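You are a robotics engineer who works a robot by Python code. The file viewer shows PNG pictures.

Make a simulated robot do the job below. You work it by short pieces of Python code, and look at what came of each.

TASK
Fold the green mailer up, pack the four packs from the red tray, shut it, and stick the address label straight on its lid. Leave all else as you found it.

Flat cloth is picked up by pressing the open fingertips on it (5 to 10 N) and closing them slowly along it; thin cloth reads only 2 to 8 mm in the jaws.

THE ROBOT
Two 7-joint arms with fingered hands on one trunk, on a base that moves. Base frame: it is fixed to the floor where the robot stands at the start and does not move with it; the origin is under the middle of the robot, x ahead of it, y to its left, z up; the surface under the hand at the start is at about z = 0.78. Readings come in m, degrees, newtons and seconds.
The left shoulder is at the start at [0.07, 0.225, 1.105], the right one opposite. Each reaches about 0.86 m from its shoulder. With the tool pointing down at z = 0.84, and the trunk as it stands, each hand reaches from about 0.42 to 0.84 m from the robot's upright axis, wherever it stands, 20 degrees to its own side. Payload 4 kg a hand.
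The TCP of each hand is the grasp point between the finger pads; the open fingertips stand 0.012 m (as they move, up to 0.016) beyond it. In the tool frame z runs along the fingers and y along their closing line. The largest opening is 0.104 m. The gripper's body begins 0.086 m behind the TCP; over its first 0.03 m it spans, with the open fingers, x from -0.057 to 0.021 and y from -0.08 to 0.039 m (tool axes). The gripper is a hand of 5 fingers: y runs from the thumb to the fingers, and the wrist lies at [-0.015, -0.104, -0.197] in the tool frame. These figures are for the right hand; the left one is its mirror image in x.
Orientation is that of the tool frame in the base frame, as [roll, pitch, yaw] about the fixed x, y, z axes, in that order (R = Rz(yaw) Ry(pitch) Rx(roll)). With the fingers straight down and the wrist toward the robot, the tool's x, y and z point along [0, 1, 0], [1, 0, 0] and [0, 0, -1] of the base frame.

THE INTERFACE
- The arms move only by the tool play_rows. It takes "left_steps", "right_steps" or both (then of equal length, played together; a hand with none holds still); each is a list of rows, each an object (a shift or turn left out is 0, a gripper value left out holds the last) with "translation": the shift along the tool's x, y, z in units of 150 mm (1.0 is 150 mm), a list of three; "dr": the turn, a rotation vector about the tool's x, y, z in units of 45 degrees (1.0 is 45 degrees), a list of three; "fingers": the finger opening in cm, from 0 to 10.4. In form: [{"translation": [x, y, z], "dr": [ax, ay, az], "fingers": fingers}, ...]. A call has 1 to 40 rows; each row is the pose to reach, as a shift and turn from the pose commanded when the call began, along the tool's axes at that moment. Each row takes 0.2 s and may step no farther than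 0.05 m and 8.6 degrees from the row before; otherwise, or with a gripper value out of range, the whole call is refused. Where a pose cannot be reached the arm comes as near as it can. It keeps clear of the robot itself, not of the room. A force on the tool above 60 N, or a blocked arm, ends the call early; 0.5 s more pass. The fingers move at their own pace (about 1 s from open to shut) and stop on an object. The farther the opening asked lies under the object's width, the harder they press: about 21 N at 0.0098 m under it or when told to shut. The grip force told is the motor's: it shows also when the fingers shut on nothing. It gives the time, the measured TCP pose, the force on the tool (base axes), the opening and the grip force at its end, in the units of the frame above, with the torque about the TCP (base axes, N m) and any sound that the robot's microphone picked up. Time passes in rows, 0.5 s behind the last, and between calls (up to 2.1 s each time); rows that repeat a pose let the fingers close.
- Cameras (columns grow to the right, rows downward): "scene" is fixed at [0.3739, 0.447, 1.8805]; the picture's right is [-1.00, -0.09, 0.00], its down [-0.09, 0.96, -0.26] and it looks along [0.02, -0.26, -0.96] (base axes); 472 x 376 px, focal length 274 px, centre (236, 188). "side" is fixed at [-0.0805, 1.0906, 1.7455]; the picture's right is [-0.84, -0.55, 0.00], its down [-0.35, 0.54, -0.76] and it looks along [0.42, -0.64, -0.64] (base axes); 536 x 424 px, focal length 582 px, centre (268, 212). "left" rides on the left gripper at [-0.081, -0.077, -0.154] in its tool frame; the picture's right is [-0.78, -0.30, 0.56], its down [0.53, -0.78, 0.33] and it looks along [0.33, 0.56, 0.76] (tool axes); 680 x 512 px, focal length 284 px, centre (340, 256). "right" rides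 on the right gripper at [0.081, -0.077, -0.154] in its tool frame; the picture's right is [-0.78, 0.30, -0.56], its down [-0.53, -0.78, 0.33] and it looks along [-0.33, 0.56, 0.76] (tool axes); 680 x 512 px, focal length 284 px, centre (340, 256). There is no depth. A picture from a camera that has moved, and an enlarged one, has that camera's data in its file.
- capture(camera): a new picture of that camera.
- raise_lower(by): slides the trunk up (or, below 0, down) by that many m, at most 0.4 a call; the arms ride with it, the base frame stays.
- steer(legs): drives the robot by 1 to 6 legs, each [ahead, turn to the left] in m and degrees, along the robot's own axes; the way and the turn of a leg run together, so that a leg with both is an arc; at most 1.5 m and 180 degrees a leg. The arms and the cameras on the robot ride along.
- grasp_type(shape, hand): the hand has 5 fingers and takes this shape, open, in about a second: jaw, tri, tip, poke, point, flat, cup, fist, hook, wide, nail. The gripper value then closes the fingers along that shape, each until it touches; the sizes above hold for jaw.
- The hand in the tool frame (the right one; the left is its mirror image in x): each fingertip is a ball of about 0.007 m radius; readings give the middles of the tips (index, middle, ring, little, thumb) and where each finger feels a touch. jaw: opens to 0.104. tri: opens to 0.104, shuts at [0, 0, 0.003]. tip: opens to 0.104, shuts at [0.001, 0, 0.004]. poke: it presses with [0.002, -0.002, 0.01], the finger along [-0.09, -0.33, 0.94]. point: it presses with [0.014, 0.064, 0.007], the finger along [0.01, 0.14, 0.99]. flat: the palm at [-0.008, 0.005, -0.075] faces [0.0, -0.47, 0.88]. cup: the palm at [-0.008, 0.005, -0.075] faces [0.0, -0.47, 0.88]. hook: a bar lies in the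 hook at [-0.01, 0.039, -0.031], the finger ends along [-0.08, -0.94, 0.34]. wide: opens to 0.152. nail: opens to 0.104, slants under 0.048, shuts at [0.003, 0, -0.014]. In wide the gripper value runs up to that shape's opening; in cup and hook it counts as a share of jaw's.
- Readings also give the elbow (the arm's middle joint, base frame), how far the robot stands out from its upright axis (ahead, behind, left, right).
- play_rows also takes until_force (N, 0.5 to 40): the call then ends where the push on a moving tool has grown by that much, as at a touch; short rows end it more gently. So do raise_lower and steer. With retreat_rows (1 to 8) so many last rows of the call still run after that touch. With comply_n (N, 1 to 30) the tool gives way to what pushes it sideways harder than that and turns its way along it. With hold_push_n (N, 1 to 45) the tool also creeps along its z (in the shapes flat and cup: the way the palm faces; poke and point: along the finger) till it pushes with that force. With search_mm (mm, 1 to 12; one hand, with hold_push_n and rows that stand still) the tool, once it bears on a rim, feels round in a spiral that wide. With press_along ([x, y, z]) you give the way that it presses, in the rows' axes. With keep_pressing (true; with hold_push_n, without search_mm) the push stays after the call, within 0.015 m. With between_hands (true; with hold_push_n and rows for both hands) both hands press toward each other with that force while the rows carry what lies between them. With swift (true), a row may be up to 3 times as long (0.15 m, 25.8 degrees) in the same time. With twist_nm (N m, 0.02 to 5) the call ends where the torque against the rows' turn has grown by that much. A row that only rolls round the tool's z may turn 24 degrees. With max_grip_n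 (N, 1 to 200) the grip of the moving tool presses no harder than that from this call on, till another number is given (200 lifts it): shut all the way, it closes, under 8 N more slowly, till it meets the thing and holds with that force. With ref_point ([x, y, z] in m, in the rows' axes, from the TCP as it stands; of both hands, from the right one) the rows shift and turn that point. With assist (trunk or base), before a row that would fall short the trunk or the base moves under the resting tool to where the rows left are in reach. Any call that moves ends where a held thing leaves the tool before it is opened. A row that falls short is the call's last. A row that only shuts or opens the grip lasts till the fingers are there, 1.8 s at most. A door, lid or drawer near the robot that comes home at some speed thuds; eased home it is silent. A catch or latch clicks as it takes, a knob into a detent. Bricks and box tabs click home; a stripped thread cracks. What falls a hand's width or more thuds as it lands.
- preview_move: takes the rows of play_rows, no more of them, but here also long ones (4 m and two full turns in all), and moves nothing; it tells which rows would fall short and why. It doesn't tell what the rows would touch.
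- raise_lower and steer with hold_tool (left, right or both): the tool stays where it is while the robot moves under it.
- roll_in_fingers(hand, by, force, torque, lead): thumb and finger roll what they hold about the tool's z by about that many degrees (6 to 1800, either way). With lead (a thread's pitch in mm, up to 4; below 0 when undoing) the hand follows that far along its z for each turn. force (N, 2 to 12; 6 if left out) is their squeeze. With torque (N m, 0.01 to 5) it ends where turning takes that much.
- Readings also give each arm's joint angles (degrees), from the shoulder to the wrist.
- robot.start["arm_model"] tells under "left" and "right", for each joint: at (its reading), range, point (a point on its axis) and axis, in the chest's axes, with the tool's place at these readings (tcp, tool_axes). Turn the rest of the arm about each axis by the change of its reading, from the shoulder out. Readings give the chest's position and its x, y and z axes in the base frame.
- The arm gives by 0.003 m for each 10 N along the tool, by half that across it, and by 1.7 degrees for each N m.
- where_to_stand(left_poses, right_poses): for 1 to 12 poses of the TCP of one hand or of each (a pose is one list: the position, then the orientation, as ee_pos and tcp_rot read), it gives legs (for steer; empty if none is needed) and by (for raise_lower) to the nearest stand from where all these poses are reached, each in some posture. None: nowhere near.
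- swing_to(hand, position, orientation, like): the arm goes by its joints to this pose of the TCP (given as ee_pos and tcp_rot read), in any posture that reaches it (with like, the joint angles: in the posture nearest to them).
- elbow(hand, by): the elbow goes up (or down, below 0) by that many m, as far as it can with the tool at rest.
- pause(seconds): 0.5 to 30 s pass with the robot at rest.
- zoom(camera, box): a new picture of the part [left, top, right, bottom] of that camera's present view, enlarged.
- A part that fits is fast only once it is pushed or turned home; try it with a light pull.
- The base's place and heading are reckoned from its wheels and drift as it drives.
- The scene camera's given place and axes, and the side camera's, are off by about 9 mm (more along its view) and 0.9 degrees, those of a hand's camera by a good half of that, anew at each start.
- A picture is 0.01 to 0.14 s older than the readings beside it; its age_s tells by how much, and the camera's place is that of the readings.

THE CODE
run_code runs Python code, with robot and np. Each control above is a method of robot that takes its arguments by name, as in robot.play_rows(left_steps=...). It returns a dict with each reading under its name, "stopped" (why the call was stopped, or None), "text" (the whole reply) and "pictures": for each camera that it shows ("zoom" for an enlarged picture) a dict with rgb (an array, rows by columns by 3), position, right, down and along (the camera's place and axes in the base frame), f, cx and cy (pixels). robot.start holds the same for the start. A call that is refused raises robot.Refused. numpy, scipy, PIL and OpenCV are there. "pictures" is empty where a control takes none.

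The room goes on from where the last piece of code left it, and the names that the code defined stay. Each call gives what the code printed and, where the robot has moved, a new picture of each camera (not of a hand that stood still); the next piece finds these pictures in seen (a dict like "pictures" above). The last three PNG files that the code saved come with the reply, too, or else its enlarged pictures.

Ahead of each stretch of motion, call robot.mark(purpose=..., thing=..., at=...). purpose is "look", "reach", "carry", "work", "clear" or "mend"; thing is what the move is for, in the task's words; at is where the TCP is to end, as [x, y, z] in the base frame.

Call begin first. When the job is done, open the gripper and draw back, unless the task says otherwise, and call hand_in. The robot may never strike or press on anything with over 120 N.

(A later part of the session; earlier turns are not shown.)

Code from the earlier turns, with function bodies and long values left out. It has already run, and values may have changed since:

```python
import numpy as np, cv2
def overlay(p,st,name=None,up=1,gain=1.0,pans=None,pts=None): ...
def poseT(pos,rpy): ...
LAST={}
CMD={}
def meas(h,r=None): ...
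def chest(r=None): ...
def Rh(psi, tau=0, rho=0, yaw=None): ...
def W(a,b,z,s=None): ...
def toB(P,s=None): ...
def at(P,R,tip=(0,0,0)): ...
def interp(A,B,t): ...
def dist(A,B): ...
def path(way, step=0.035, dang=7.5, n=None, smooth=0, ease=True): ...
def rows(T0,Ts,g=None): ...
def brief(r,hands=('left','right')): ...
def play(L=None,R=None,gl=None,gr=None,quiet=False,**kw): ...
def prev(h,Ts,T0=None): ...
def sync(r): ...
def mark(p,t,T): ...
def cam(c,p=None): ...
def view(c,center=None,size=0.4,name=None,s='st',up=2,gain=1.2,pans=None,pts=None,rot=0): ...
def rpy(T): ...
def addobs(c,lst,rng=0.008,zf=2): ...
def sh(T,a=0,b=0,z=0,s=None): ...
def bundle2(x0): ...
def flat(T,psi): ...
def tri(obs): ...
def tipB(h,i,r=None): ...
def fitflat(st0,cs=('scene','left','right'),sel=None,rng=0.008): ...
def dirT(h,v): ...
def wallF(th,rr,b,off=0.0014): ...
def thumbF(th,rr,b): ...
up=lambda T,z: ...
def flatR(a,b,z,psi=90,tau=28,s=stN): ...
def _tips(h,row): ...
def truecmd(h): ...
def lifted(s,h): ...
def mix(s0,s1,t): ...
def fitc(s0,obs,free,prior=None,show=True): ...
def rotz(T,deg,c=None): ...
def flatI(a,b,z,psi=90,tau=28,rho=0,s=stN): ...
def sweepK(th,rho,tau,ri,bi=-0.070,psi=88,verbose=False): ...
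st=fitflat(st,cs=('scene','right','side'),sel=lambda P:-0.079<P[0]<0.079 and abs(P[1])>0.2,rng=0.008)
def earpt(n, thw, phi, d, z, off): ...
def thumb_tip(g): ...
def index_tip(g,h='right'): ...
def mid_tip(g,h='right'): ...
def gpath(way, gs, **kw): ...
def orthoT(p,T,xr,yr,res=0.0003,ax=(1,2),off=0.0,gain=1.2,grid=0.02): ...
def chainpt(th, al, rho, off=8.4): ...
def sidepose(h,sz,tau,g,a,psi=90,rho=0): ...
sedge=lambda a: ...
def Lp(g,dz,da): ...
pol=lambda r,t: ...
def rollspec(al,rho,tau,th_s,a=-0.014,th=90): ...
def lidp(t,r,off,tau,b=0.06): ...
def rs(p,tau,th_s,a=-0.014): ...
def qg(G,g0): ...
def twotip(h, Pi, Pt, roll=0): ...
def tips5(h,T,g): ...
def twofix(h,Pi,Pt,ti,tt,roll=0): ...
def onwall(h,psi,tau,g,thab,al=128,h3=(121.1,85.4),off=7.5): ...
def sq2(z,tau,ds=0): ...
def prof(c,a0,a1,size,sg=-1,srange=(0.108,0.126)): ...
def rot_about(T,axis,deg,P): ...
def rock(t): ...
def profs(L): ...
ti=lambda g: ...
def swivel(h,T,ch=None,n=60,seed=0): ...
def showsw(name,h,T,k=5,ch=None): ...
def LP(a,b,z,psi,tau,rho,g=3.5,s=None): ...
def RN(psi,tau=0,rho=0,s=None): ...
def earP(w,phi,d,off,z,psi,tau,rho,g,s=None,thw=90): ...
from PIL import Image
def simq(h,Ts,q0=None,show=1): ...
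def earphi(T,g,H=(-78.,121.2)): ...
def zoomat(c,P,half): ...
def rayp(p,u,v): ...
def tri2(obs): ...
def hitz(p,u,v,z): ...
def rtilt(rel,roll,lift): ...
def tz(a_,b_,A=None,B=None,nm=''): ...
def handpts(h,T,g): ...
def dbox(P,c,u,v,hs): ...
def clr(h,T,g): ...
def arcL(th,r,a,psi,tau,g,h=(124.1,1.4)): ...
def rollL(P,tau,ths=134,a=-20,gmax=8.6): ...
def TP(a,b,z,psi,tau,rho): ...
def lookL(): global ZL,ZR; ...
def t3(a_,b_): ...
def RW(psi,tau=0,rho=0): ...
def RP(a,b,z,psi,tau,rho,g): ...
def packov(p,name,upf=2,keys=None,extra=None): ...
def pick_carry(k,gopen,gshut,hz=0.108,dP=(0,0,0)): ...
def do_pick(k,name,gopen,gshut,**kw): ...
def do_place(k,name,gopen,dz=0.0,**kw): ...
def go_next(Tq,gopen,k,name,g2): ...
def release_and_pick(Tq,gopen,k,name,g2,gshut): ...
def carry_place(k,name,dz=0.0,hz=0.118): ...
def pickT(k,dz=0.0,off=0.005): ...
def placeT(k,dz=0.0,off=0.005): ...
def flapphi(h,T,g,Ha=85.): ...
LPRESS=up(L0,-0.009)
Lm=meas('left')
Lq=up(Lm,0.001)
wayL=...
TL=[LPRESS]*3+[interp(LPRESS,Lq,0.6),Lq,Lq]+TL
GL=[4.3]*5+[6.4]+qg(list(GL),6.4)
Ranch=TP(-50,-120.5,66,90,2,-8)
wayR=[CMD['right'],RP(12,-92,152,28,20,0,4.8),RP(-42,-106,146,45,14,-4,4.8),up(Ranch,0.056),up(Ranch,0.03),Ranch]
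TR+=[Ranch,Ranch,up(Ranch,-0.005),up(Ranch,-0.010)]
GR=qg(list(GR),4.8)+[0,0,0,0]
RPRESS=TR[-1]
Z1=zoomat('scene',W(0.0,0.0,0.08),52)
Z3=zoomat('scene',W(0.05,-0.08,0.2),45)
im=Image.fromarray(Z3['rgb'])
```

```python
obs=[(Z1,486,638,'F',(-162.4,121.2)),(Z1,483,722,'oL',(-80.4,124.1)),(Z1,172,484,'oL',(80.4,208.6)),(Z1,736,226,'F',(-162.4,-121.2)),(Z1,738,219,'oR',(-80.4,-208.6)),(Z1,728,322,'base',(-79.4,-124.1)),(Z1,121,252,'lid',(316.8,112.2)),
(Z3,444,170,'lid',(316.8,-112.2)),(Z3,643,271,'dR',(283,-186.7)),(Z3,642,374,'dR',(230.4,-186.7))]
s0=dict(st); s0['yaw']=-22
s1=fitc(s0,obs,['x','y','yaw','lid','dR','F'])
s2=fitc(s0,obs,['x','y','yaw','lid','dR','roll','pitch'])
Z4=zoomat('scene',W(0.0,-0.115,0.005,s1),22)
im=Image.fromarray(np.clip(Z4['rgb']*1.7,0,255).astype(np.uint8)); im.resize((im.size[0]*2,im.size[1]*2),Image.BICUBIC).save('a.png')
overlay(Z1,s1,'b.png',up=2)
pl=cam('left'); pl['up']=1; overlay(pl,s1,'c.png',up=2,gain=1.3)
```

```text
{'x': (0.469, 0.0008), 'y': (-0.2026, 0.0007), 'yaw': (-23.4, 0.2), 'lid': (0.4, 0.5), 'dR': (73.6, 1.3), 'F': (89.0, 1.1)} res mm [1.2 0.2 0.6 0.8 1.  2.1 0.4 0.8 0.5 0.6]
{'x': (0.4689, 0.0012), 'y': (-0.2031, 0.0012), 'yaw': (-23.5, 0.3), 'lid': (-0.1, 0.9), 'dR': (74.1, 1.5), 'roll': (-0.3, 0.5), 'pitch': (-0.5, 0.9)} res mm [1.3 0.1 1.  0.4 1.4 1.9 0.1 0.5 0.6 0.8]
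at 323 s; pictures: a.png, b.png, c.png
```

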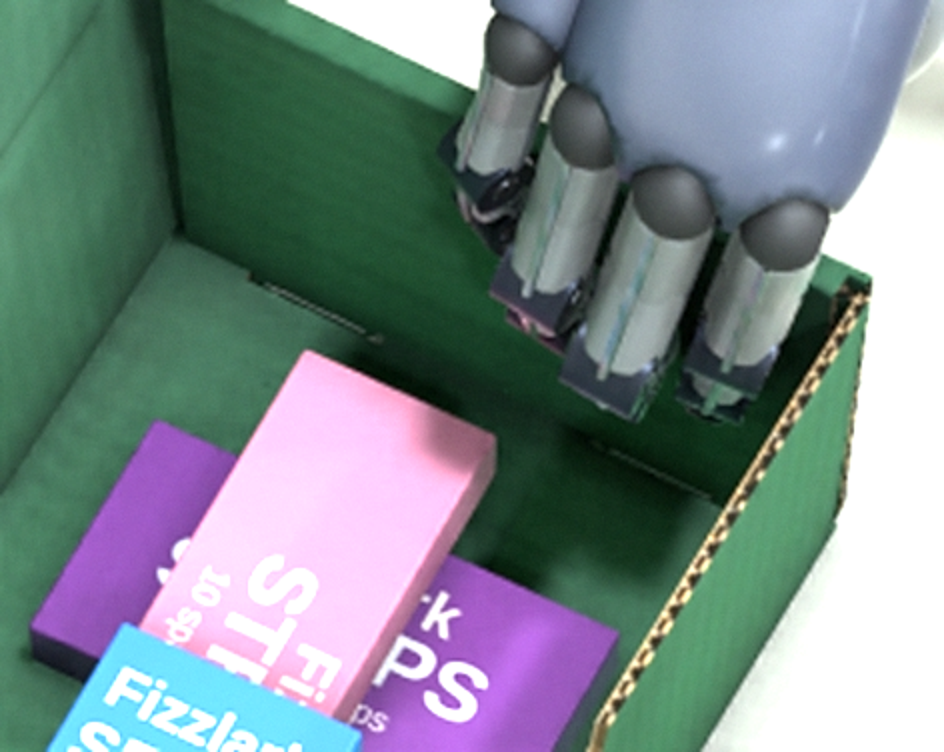

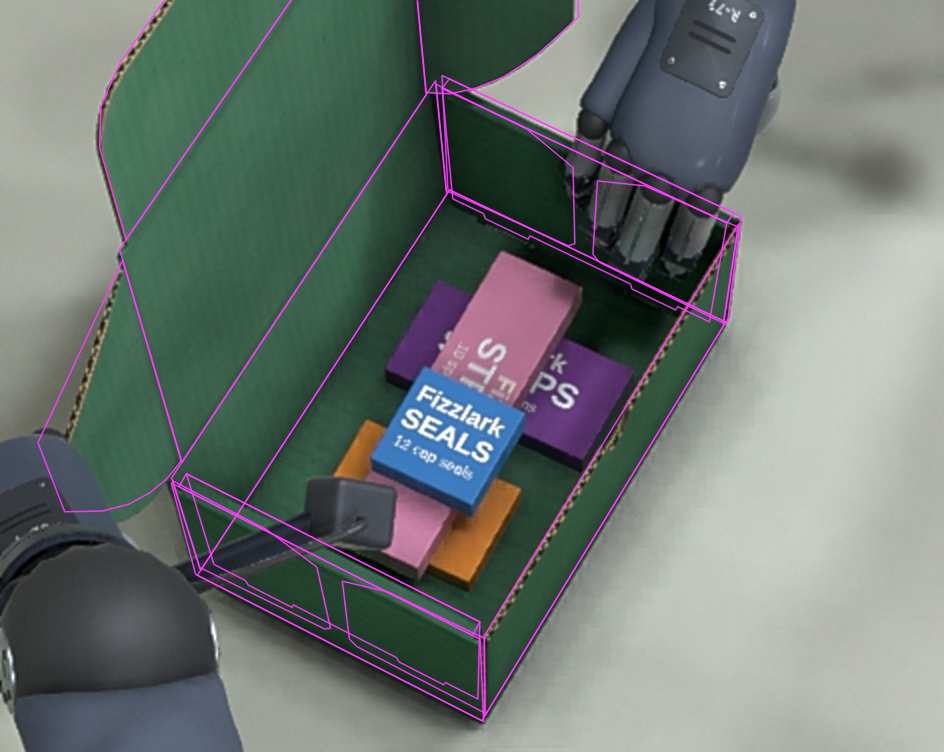

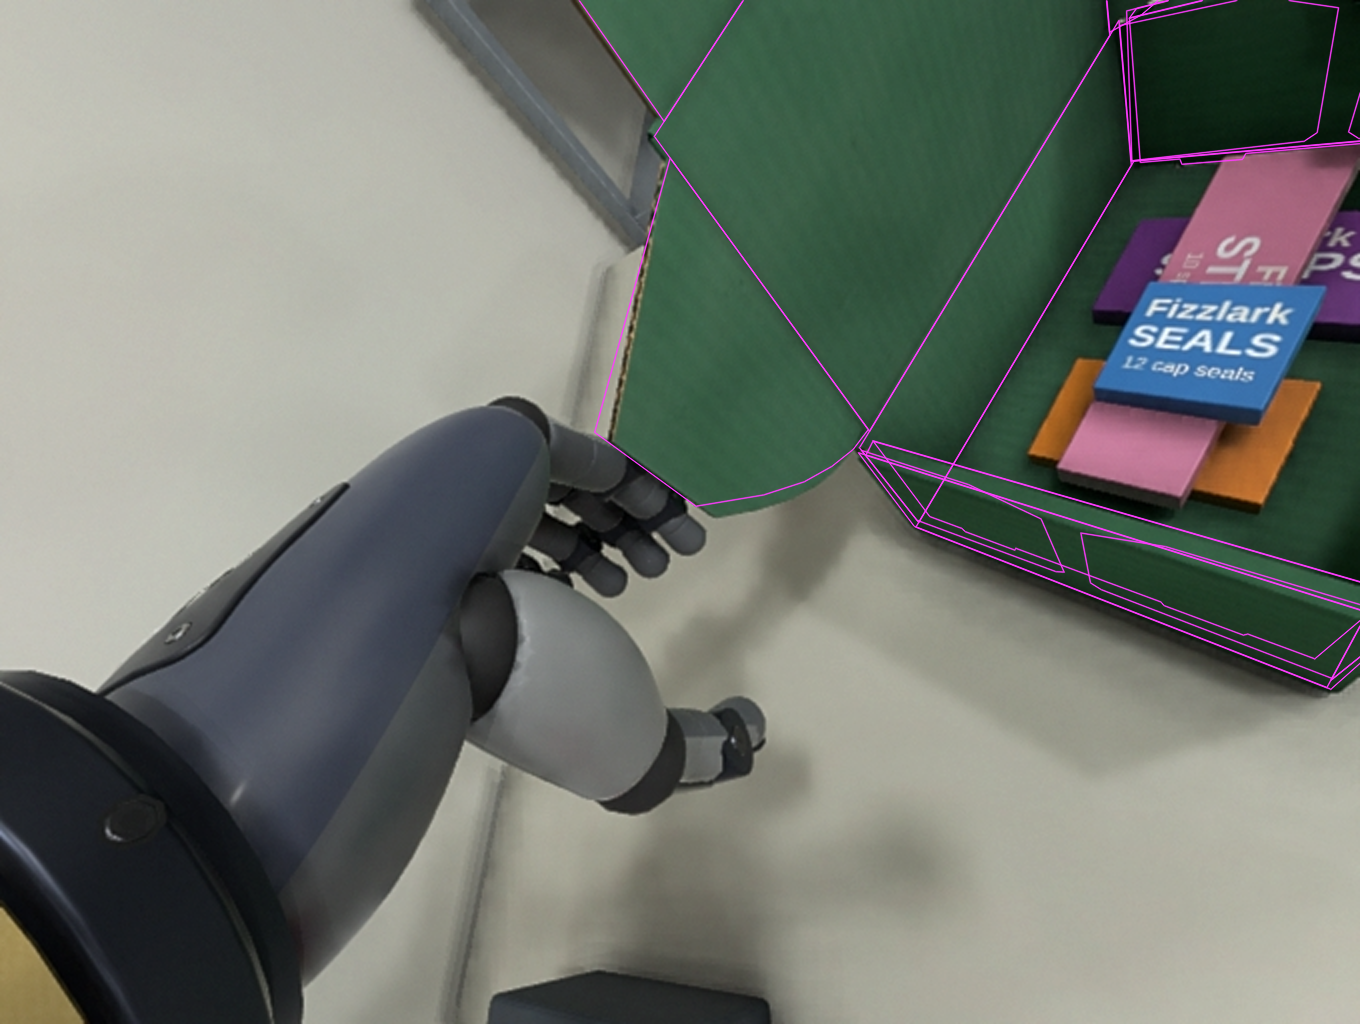

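```python
st.update(s1); st['F']=90; SN=dict(st)
aW=W(1,0,0)-W(0,0,0); bW=W(0,1,0)-W(0,0,0)
zl=robot.zoom(camera='left',box=[545,0,665,100])['pictures']['zoom']
im=Image.fromarray(np.clip(zl['rgb']*2.0,0,255).astype(np.uint8)); im.resize((im.size[0]*2,im.size[1]*2),Image.BICUBIC).save('a.png')
zr=robot.zoom(camera='right',box=[290,220,410,320])['pictures']['zoom']
im=Image.fromarray(np.clip(zr['rgb']*1.6,0,255).astype(np.uint8)); im.resize((im.size[0]*2,im.size[1]*2),Image.BICUBIC).save('b.png')
print([np.round(tipB('right',i),1).tolist() for i in range(5)])
print([np.round(tipB('left',i),1).tolist() for i in range(5)])
print(LAST['r']['right_ft_torque'])
```

```text
[[-54.6, -108.3, 50.6], [-38.6, -107.8, 54.7], [-22.6, -108.2, 58.9], [-8.0, -107.4, 73.9], [-48.4, -126.8, 52.6]]
[[78.9, 198.1, 155.6], [87.8, 212.1, 155.3], [96.9, 226.4, 159.3], [105.8, 238.5, 170.9], [27.7, 237.6, 148.8]]
[-0.03, -0.01, 0.07]
at 323 s; pictures: a.png, b.png
```

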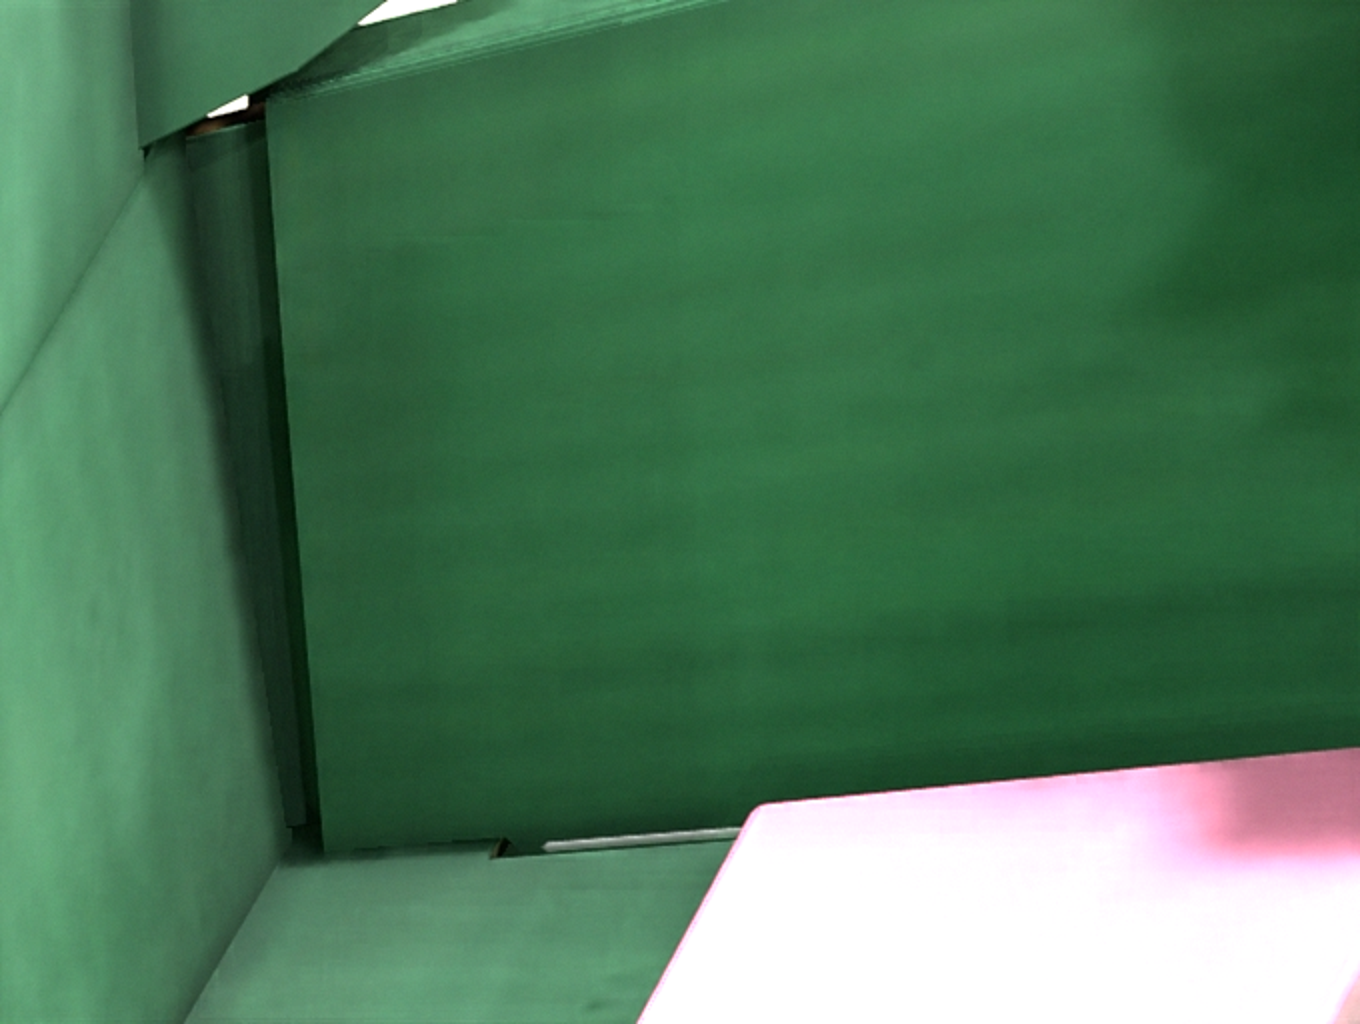

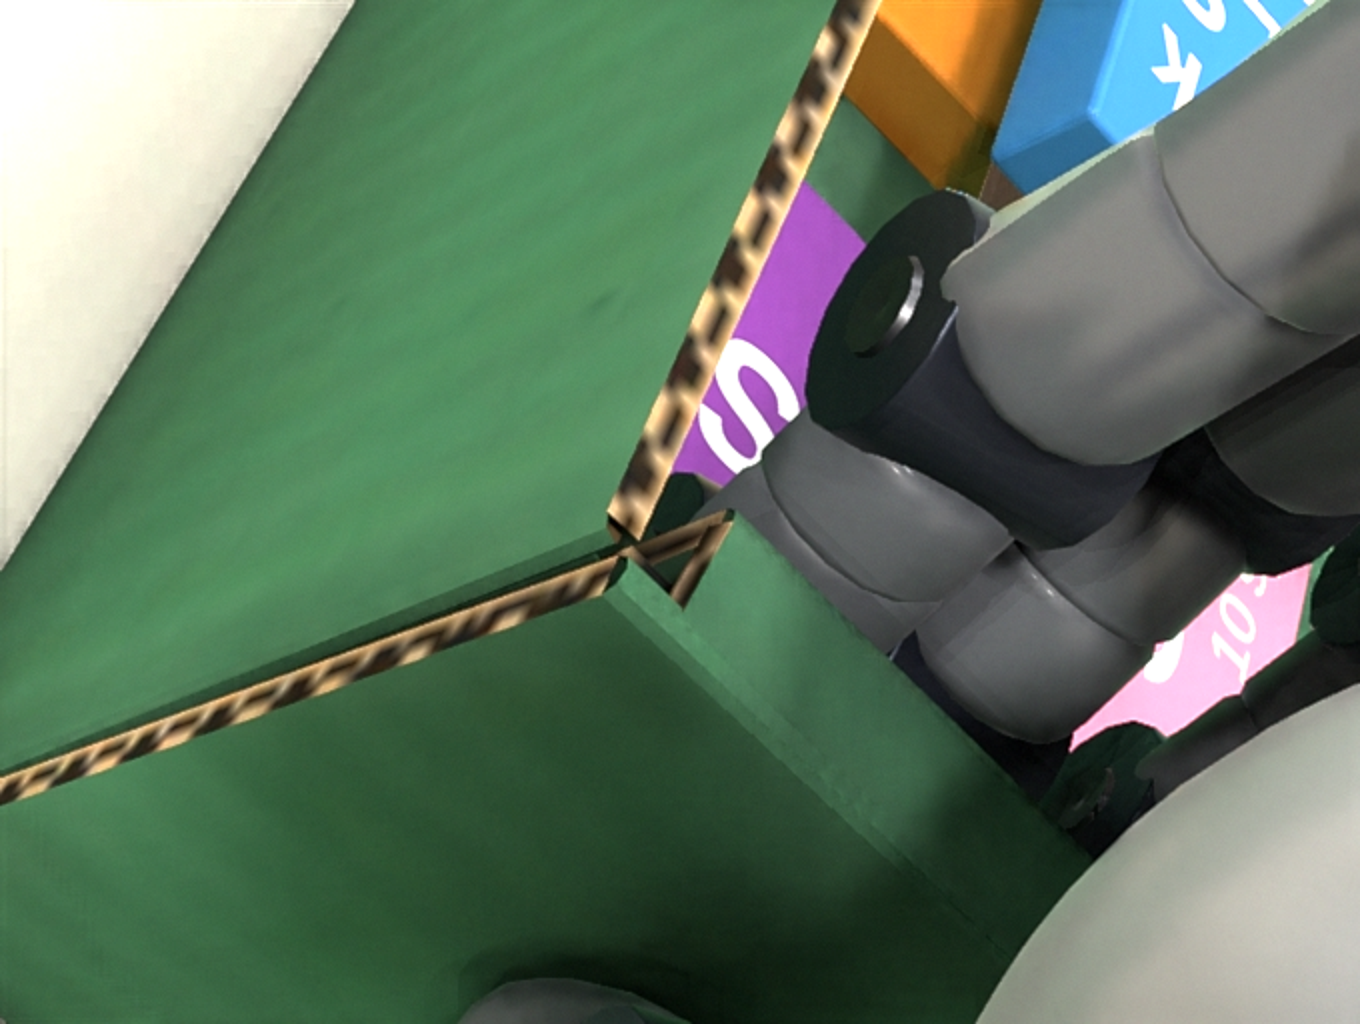

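```python
mark('work','hold the mailer down by its right wall',CMD['right'])
r=play(R=[CMD['right']]*3,hold_push_n=26,keep_pressing=True,press_along=dirT('right',np.array([0,0,-1.])))
zl=robot.zoom(camera='left',box=[545,0,665,100])['pictures']['zoom']
im=Image.fromarray(np.clip(zl['rgb']*2.0,0,255).astype(np.uint8)); im.resize((im.size[0]*2,im.size[1]*2),Image.BICUBIC).save('a.png')
view('scene',center=W(0.02,0,0.12),size=0.5,name='b.png')
FSL=[(98,203,156,37,6),(108,184,153,38,6),(96,176,152,37,6),(78,176,152,36,7),(57,170,152,35,10),(38,157,152,33,13),(24,139,152,31,16),(17,118,152,29,18),(18,97,152,27,20),(26,80,152,26,22),(39,69,152,25,22),(48,66,152,24,22)]
wayF=[LP(a,s,z,-psi,tau,0,5.0) for a,s,z,psi,tau in FSL]
TL=path([CMD['left']]+wayF,step=0.016,smooth=1)
print([flapphi('left',T,5)[0] for T in TL]); print(prev('left',TL))
qs=simq('left',TL,q0=LAST['r']['left_joint angles'],show=0); print(np.round(qs[-1]))
```

```text
t=323.9 stopped=None
 l B=[ 51.5 219.2 155.6] F_B=[ 1.6  1.7 -0.2] gap=0.0503 gf=0.1 q=[76, 59, -88, 105, 67, -41, 20] err=3.3mm 0.2deg
 r B=[ -50.5 -116.4   53.3] F_B=[-3.7 -4.7 22.1] gap=0.0039 gf=20.9 q=[28, 40, -39, 104, 76, -72, -60] err=0.0mm 0.0deg
  | left_mean force: [1.56, 1.2, 0.27]
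  | left_touch: [[-0.0163, 0.04, -0.0449], -, -, -, -]
  | right_mean force: [-3.71, -2.39, 13.33]
  | right_still pressing with: 26
  | right_touch: [[0.0059, 0.0029, 0.0036], [-0.0093, 0.0015, 0.0032], [-0.0269, -0.0001, 0.0005], [-0.0426, -0.0008, -0.0133], [0.0007, -0.007, 0.0032]]
  | right joints allow a turn about the tool's z of: [140.0, -160.0]
  | stops so far: 1, the hardest at 61 N
[0.7, -99, -9.0, -1.5, 11.3, 25.3, 38.6, 53.0, 67.2, 80.3, 93.7, 107.1, 120.7, 133.8, 148.7, 160.4]
every row is in reach
left fingertips at the last pose, as now bent (base frame): [[0.539, -0.161, 0.932], [0.552, -0.15, 0.932], [0.563, -0.137, 0.936], [0.573, -0.126, 0.948], [0.503, -0.112, 0.908]]
[ 57.  45. -79. 120.  13. -54.  64.]
at 324 s; pictures: scene, side, a.png, b.png
```

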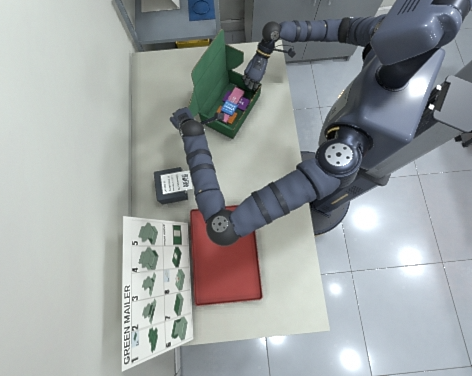

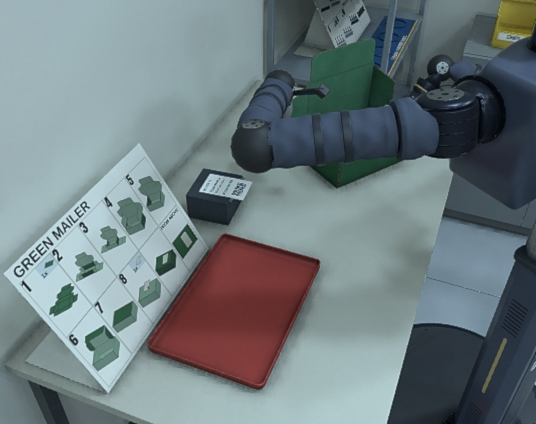

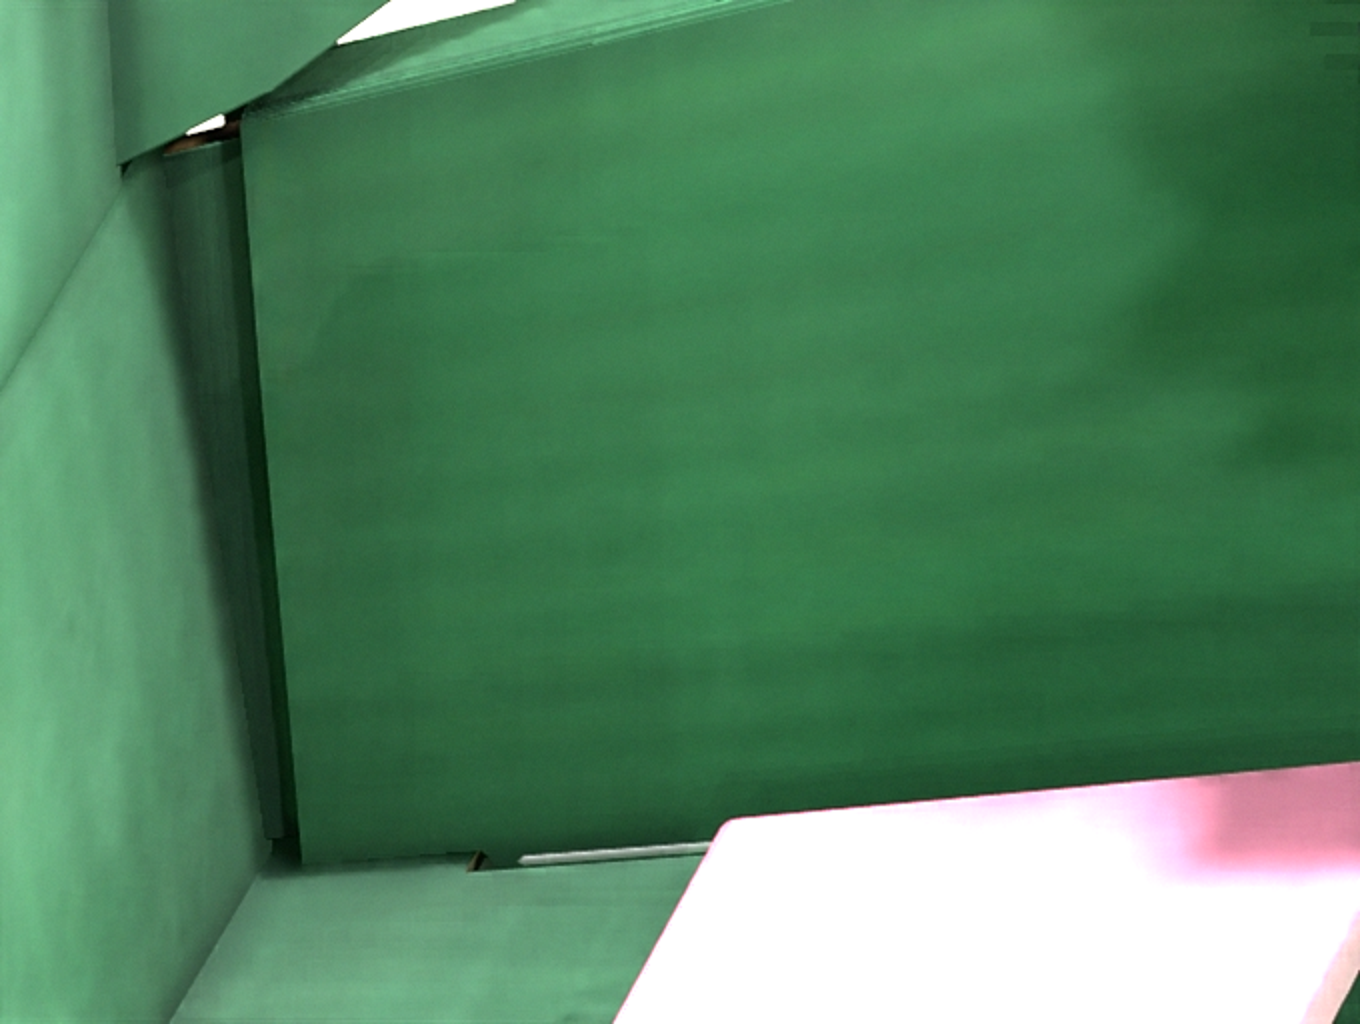

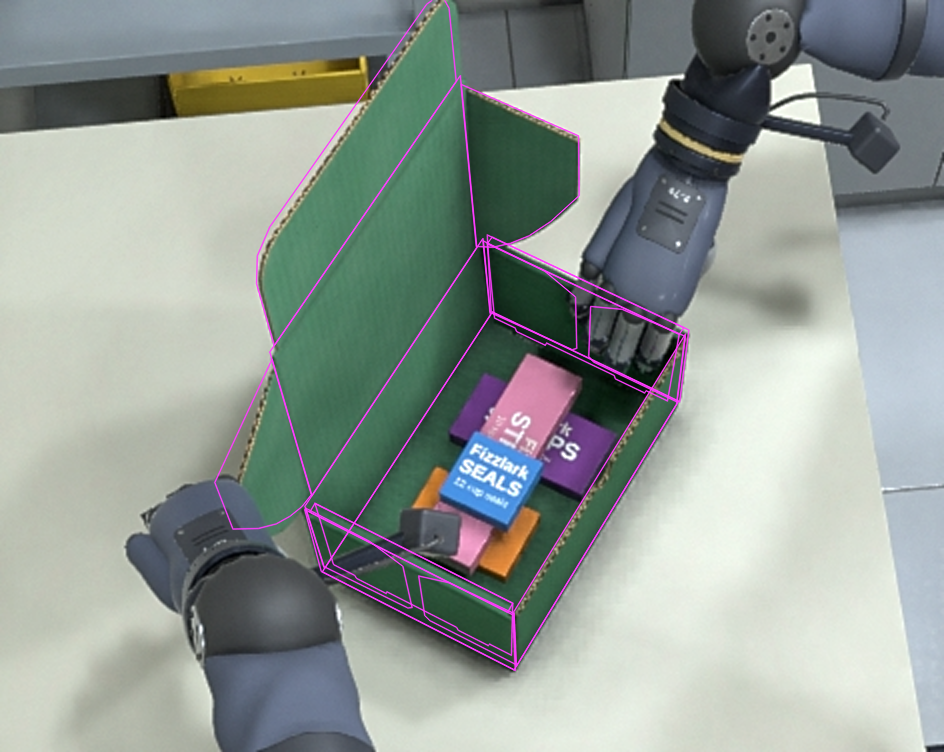

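```python
mark('work','fold the left dust flap of the lid in',TL[-1])
r=play(L=TL)
st.update(dL=147,lid=-6)
view('scene',center=W(0.02,0,0.12),size=0.55,name='a.png')
pl=cam('left'); pl['up']=1; overlay(pl,st,'b.png',up=2,gain=1.3)
pr=cam('right'); pr['up']=1; overlay(pr,st,'c.png',up=2,gain=1.1)
```

```text
t=327.6 stopped=None
 l B=[ 19.4  85.2 145.5] F_B=[-1.3  1.6  0.1] gap=0.0495 gf=0.0 q=[58, 46, -80, 121, 14, -54, 65] err=3.3mm 0.1deg
 r B=[ -49.1 -115.    48.1] F_B=[-1.9 -2.5 23.7] gap=0.0038 gf=20.8 q=[28, 39, -39, 104, 76, -71, -60] err=5.6mm 0.1deg
  | left_touch: [-, [0.0096, 0.0509, -0.0042], -, -, -]
  | right_still pressing with: 26
  | right_touch: [[0.0053, 0.0026, 0.0037], [-0.0099, 0.0011, 0.003], [-0.0268, -0.0011, -0.0003], [-0.0419, -0.0021, -0.0129], [0.001, -0.0064, 0.0031]]
  | left joints allow a turn about the tool's z of: [50.0, -80.0]
  | stops so far: 1, the hardest at 61 N
at 328 s; pictures: scene, right, left, side, a.png, b.png, c.png
```

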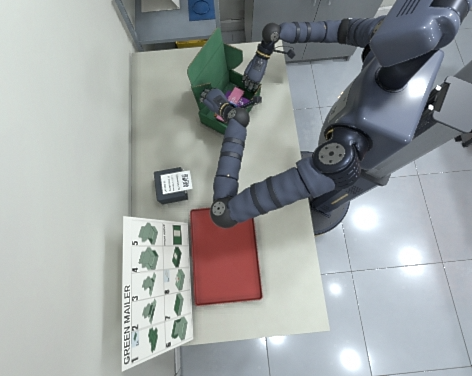

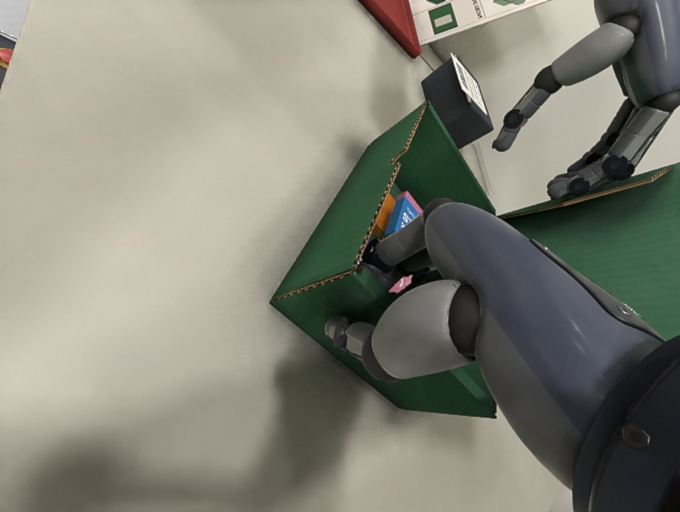

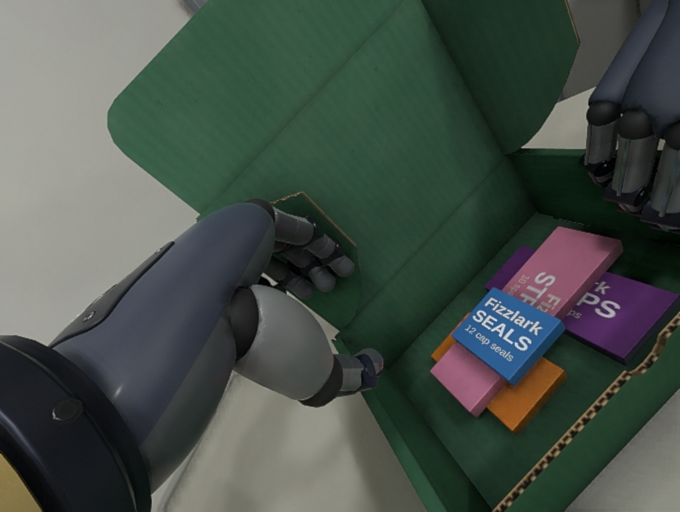

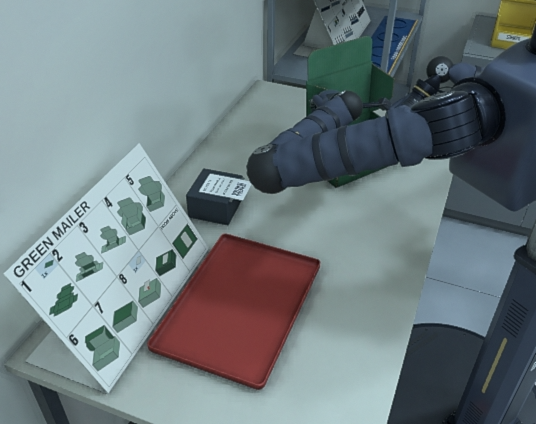

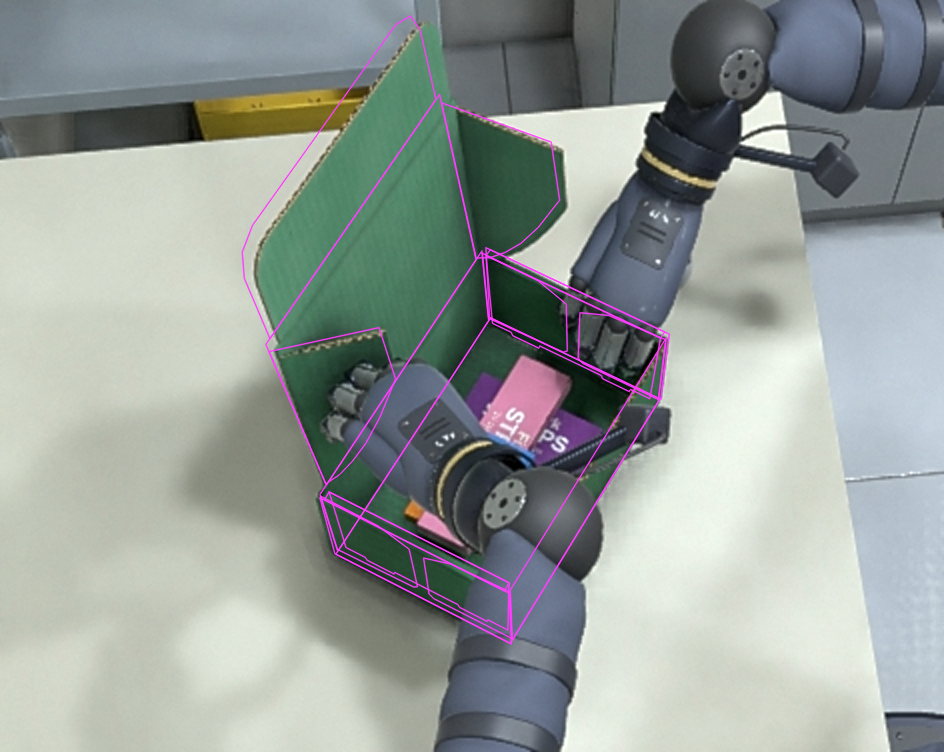

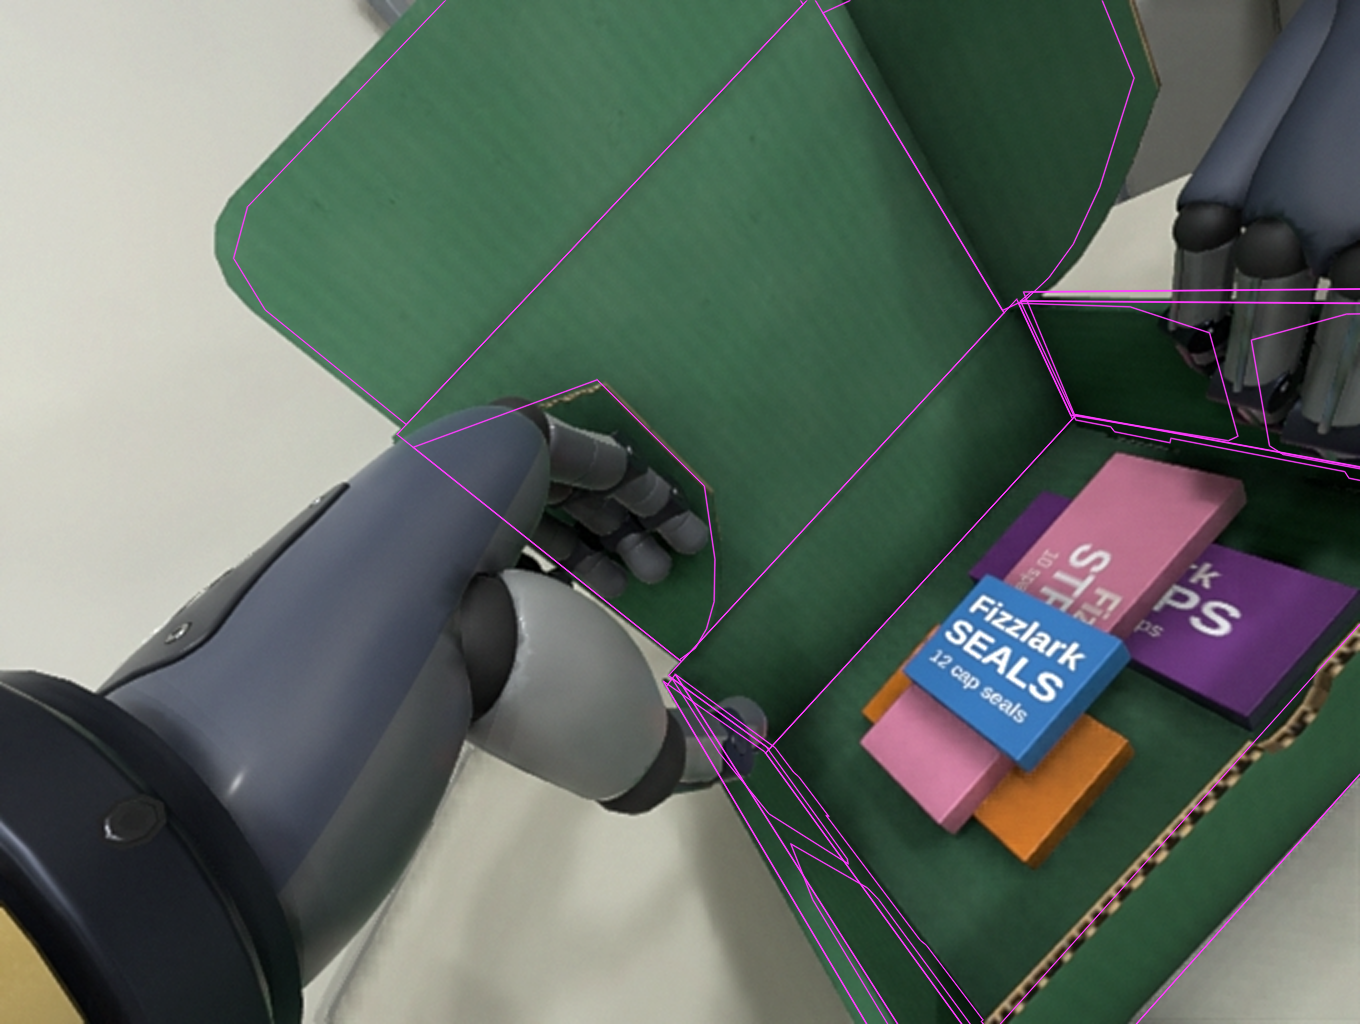

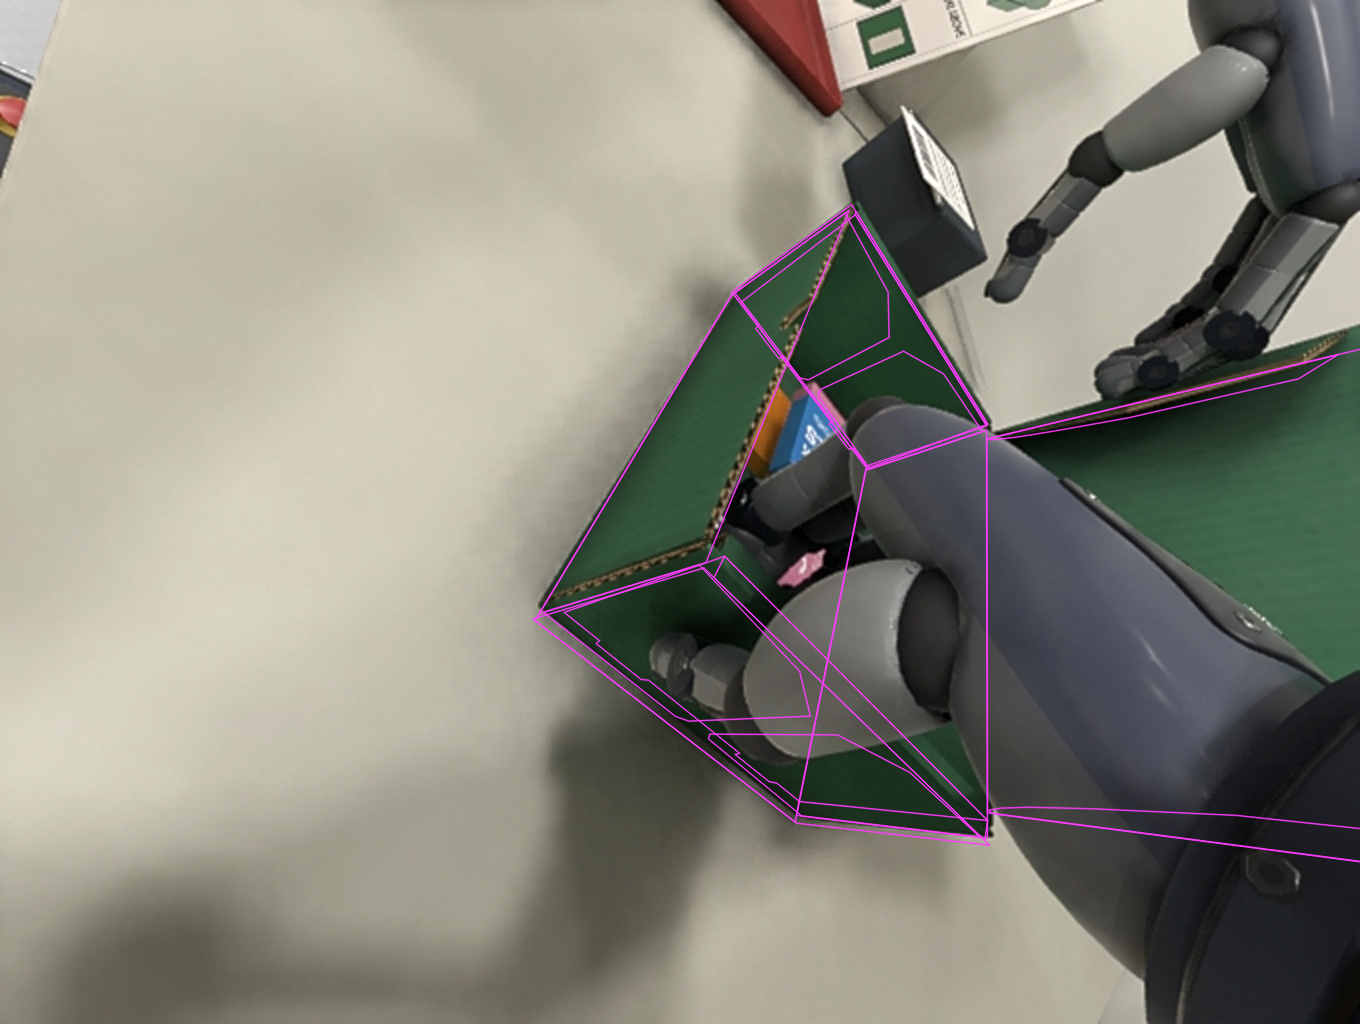

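```python
def tabzoom(name,box):
    zl=robot.zoom(camera='left',box=box)['pictures']['zoom']
    im=Image.fromarray(np.clip(zl['rgb']*2.0,0,255).astype(np.uint8)); im.resize((im.size[0]*2,im.size[1]*2),Image.BICUBIC).save(name)
    return zl
z=tabzoom('a.png',[520,170,633,255])
```

```text
at 328 s; pictures: a.png
```

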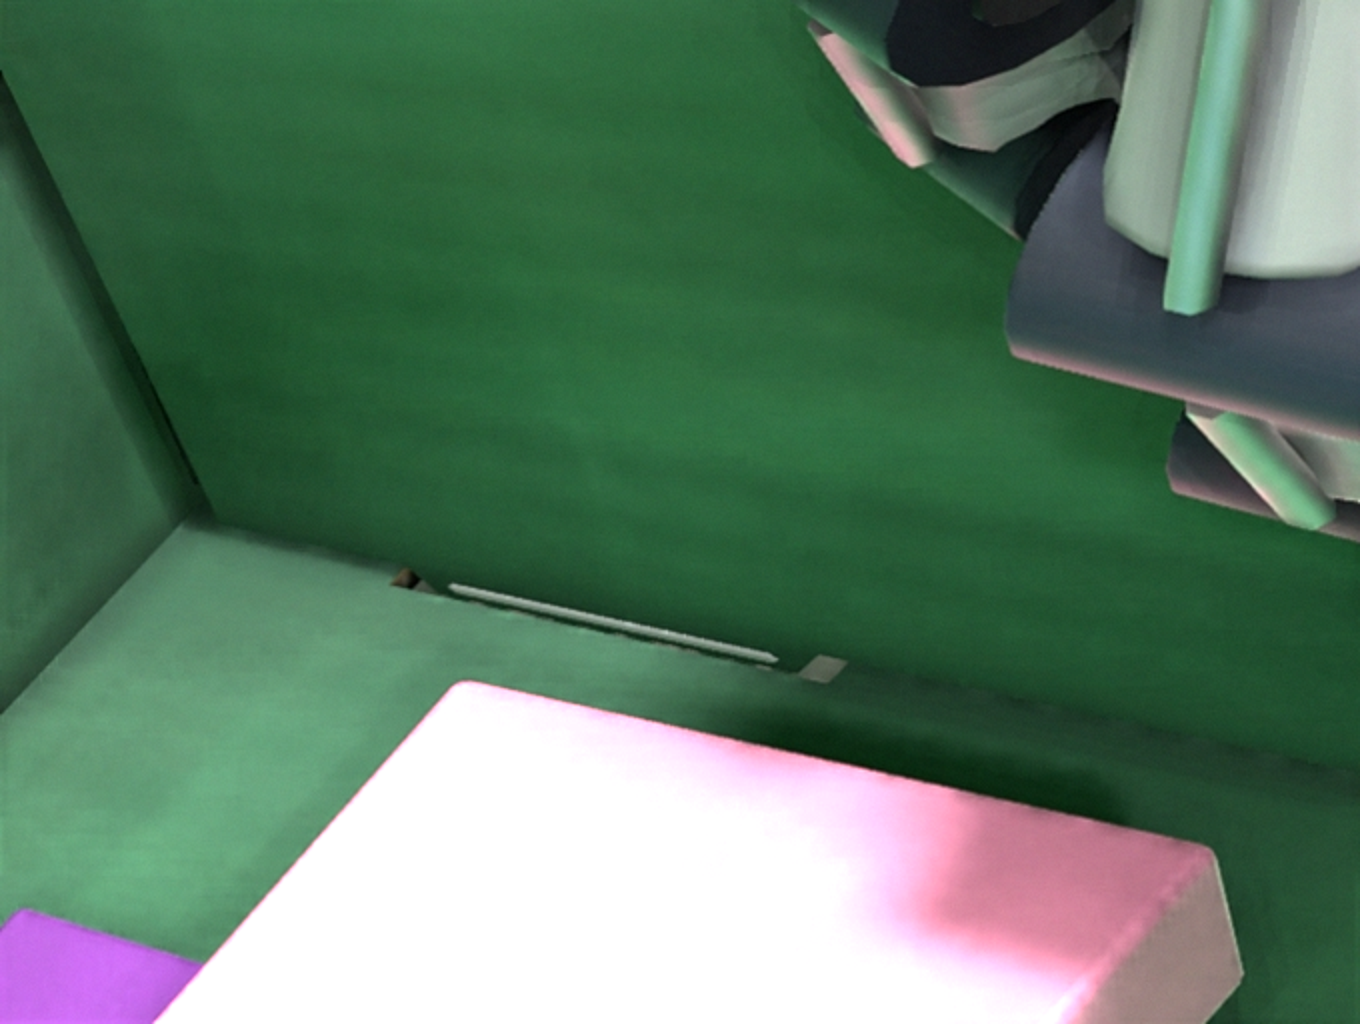

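```python
H0=np.array([82.0,84.3])
def lidpts(phi,gam,d):
    f=np.radians(phi); t=np.radians(phi+gam)
    H1=H0+154.4*np.array([-np.sin(f),np.cos(f)]); u=np.array([-np.sin(t),np.cos(t)]); n=np.array([np.cos(t),np.sin(t)])
    return H1,H1+d*u,H1+76.5*u,n
BT=0.020
def pinchT(phi,gam,d,tau,psi=0):
    H1,P,tip,n=lidpts(phi,gam,d)
    return at(W(P[0]/1000,BT,P[1]/1000),Rh(psi,tau,3),(0,0,0.0035))
def tipT(phi,gam,d,tau,g,psi=0,off=7.9):
    H1,P,tip,n=lidpts(phi,gam,d); C=P+off*n
    return at(W(C[0]/1000,BT+0.006,C[1]/1000),Rh(psi,tau,3),index_tip(g/100,'right'))
for nm,T in [('pre',up(pinchT(-2,0,52,15),0.05)),('pinch',pinchT(-2,0,52,15)),('A',pinchT(12,58,52,45)),('B',tipT(40,85,42,45,6.5)),('C',tipT(58,108,37,45,6.5)),('D',tipT(72,99,36,45,6.5)),('D38',tipT(72,99,36,38,6.5)),('Dpsi20',tipT(72,99,36,42,6.5,20))]:
    print(np.round(toB(T[:3,3])*1000)); showsw(nm,'right',T,k=4)
    print('   ',prev('right',[T])[:230].split('\n')[0])
```

```text
[ 88.  20. 344.]
pre 13
   sw    2 m   2 [  49  -21  -20  100  -21 -104   18] [ 0.25 -0.21  1.02]
   sw    2 m   2 [  49  -21  -20  100  -21 -104   18] [ 0.25 -0.21  1.02]
   sw   10 m   8 [  52  -15  -24  100  -14 -106   25] [ 0.25 -0.24  1.02]
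   sw   75 m  20 [ 86  18 -71 100  38 -95  74] [ 0.25 -0.43  1.19]
    every row is in reach
[ 88.  20. 294.]
pinch 13
   sw   -1 m   2 [ 41 -21 -20 102 -23 -97  18] [ 0.22 -0.2   0.99]
   sw   -1 m   2 [ 41 -21 -20 102 -23 -98  18] [ 0.22 -0.2   0.99]
   sw    3 m   5 [ 42 -18 -23 102 -20 -99  21] [ 0.23 -0.22  0.99]
   sw   67 m  20 [ 75  17 -67 102  28 -95  71] [ 0.24 -0.42  1.13]
    every row is in reach
[ -1.  20. 256.]
A 12
   sw  -19 m   2 [ -2 -21 -36 125 -51 -55  22] [ 0.03 -0.12  0.9 ]
   sw  -19 m   2 [ -2 -21 -36 125 -51 -55  22] [ 0.03 -0.12  0.9 ]
   sw   21 m  19 [ 22   4 -53 125 -44 -81  48] [ 0.1  -0.29  0.9 ]
   sw   73 m   8 [  65   18  -90  125  -17 -107   88] [ 0.22 -0.42  1.07]
    every row is in reach
[-87.  21. 160.]
B 11
   sw  -45 m   2 [-32 -21 -37 125 -72 -29  39] [-0.11 -0.06  0.94]
   sw  -44 m   2 [-32 -21 -37 125 -72 -29  39] [-0.11 -0.06  0.94]
   sw  -15 m  19 [-14  -2 -49 125 -70 -54  52] [-0.07 -0.18  0.88]
   sw   23 m  19 [ 15  14 -72 125 -59 -86  68] [ 0.04 -0.32  0.89]
    every row is in reach
[-96.  21. 107.]
C 13
   sw  -51 m   2 [-35 -21 -32 118 -89 -21  59] [-0.12 -0.05  0.95]
   sw  -51 m   2 [-35 -21 -32 118 -89 -21  59] [-0.12 -0.05  0.95]
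   sw  -26 m  18 [-23  -5 -43 118 -80 -42  62] [-0.11 -0.15  0.9 ]
   sw   22 m  26 [ 12  17 -75 118 -63 -83  77] [ 0.02 -0.33  0.89]
    every row is in reach
[-109.   21.   72.]
D 11
   sw  -54 m   3 [ -37  -20  -30  114 -107  -19   79] [-0.13 -0.06  0.95]
   sw  -52 m   4 [ -36  -19  -31  114 -104  -20   78] [-0.13 -0.06  0.95]
   sw  -28 m  20 [-24  -3 -43 114 -88 -41  73] [-0.12 -0.16  0.9 ]
   sw   21 m  30 [ 10  18 -77 114 -67 -82  83] [ 0.   -0.33  0.89]
    every row is in reach
[-112.   21.   76.]
D38 14
   sw  -53 m   2 [-37 -21 -32 118 -77 -24  48] [-0.13 -0.05  0.95]
   sw  -53 m   2 [-37 -21 -32 118 -77 -24  48] [-0.13 -0.05  0.95]
   sw  -35 m  14 [-28  -9 -39 118 -75 -38  55] [-0.13 -0.12  0.91]
   sw   19 m  26 [  9  17 -74 118 -59 -83  76] [ 0.   -0.33  0.89]
    every row is in reach
[-107.   11.   74.]
Dpsi20 15
   sw  -49 m   2 [-36 -21 -16 123  31 -21 -56] [-0.13 -0.06  0.95]
   sw  -49 m   2 [-36 -21 -16 123  31 -21 -56] [-0.13 -0.06  0.95]
   sw  -28 m  19 [-30  -4 -26 123 -17 -18   4] [-0.15 -0.15  0.91]
   sw   40 m  21 [ 16  33 -77 123 -53 -62  83] [-0.01 -0.42  0.93]
    every row is in reach
at 328 s; pictures: scene, side
```

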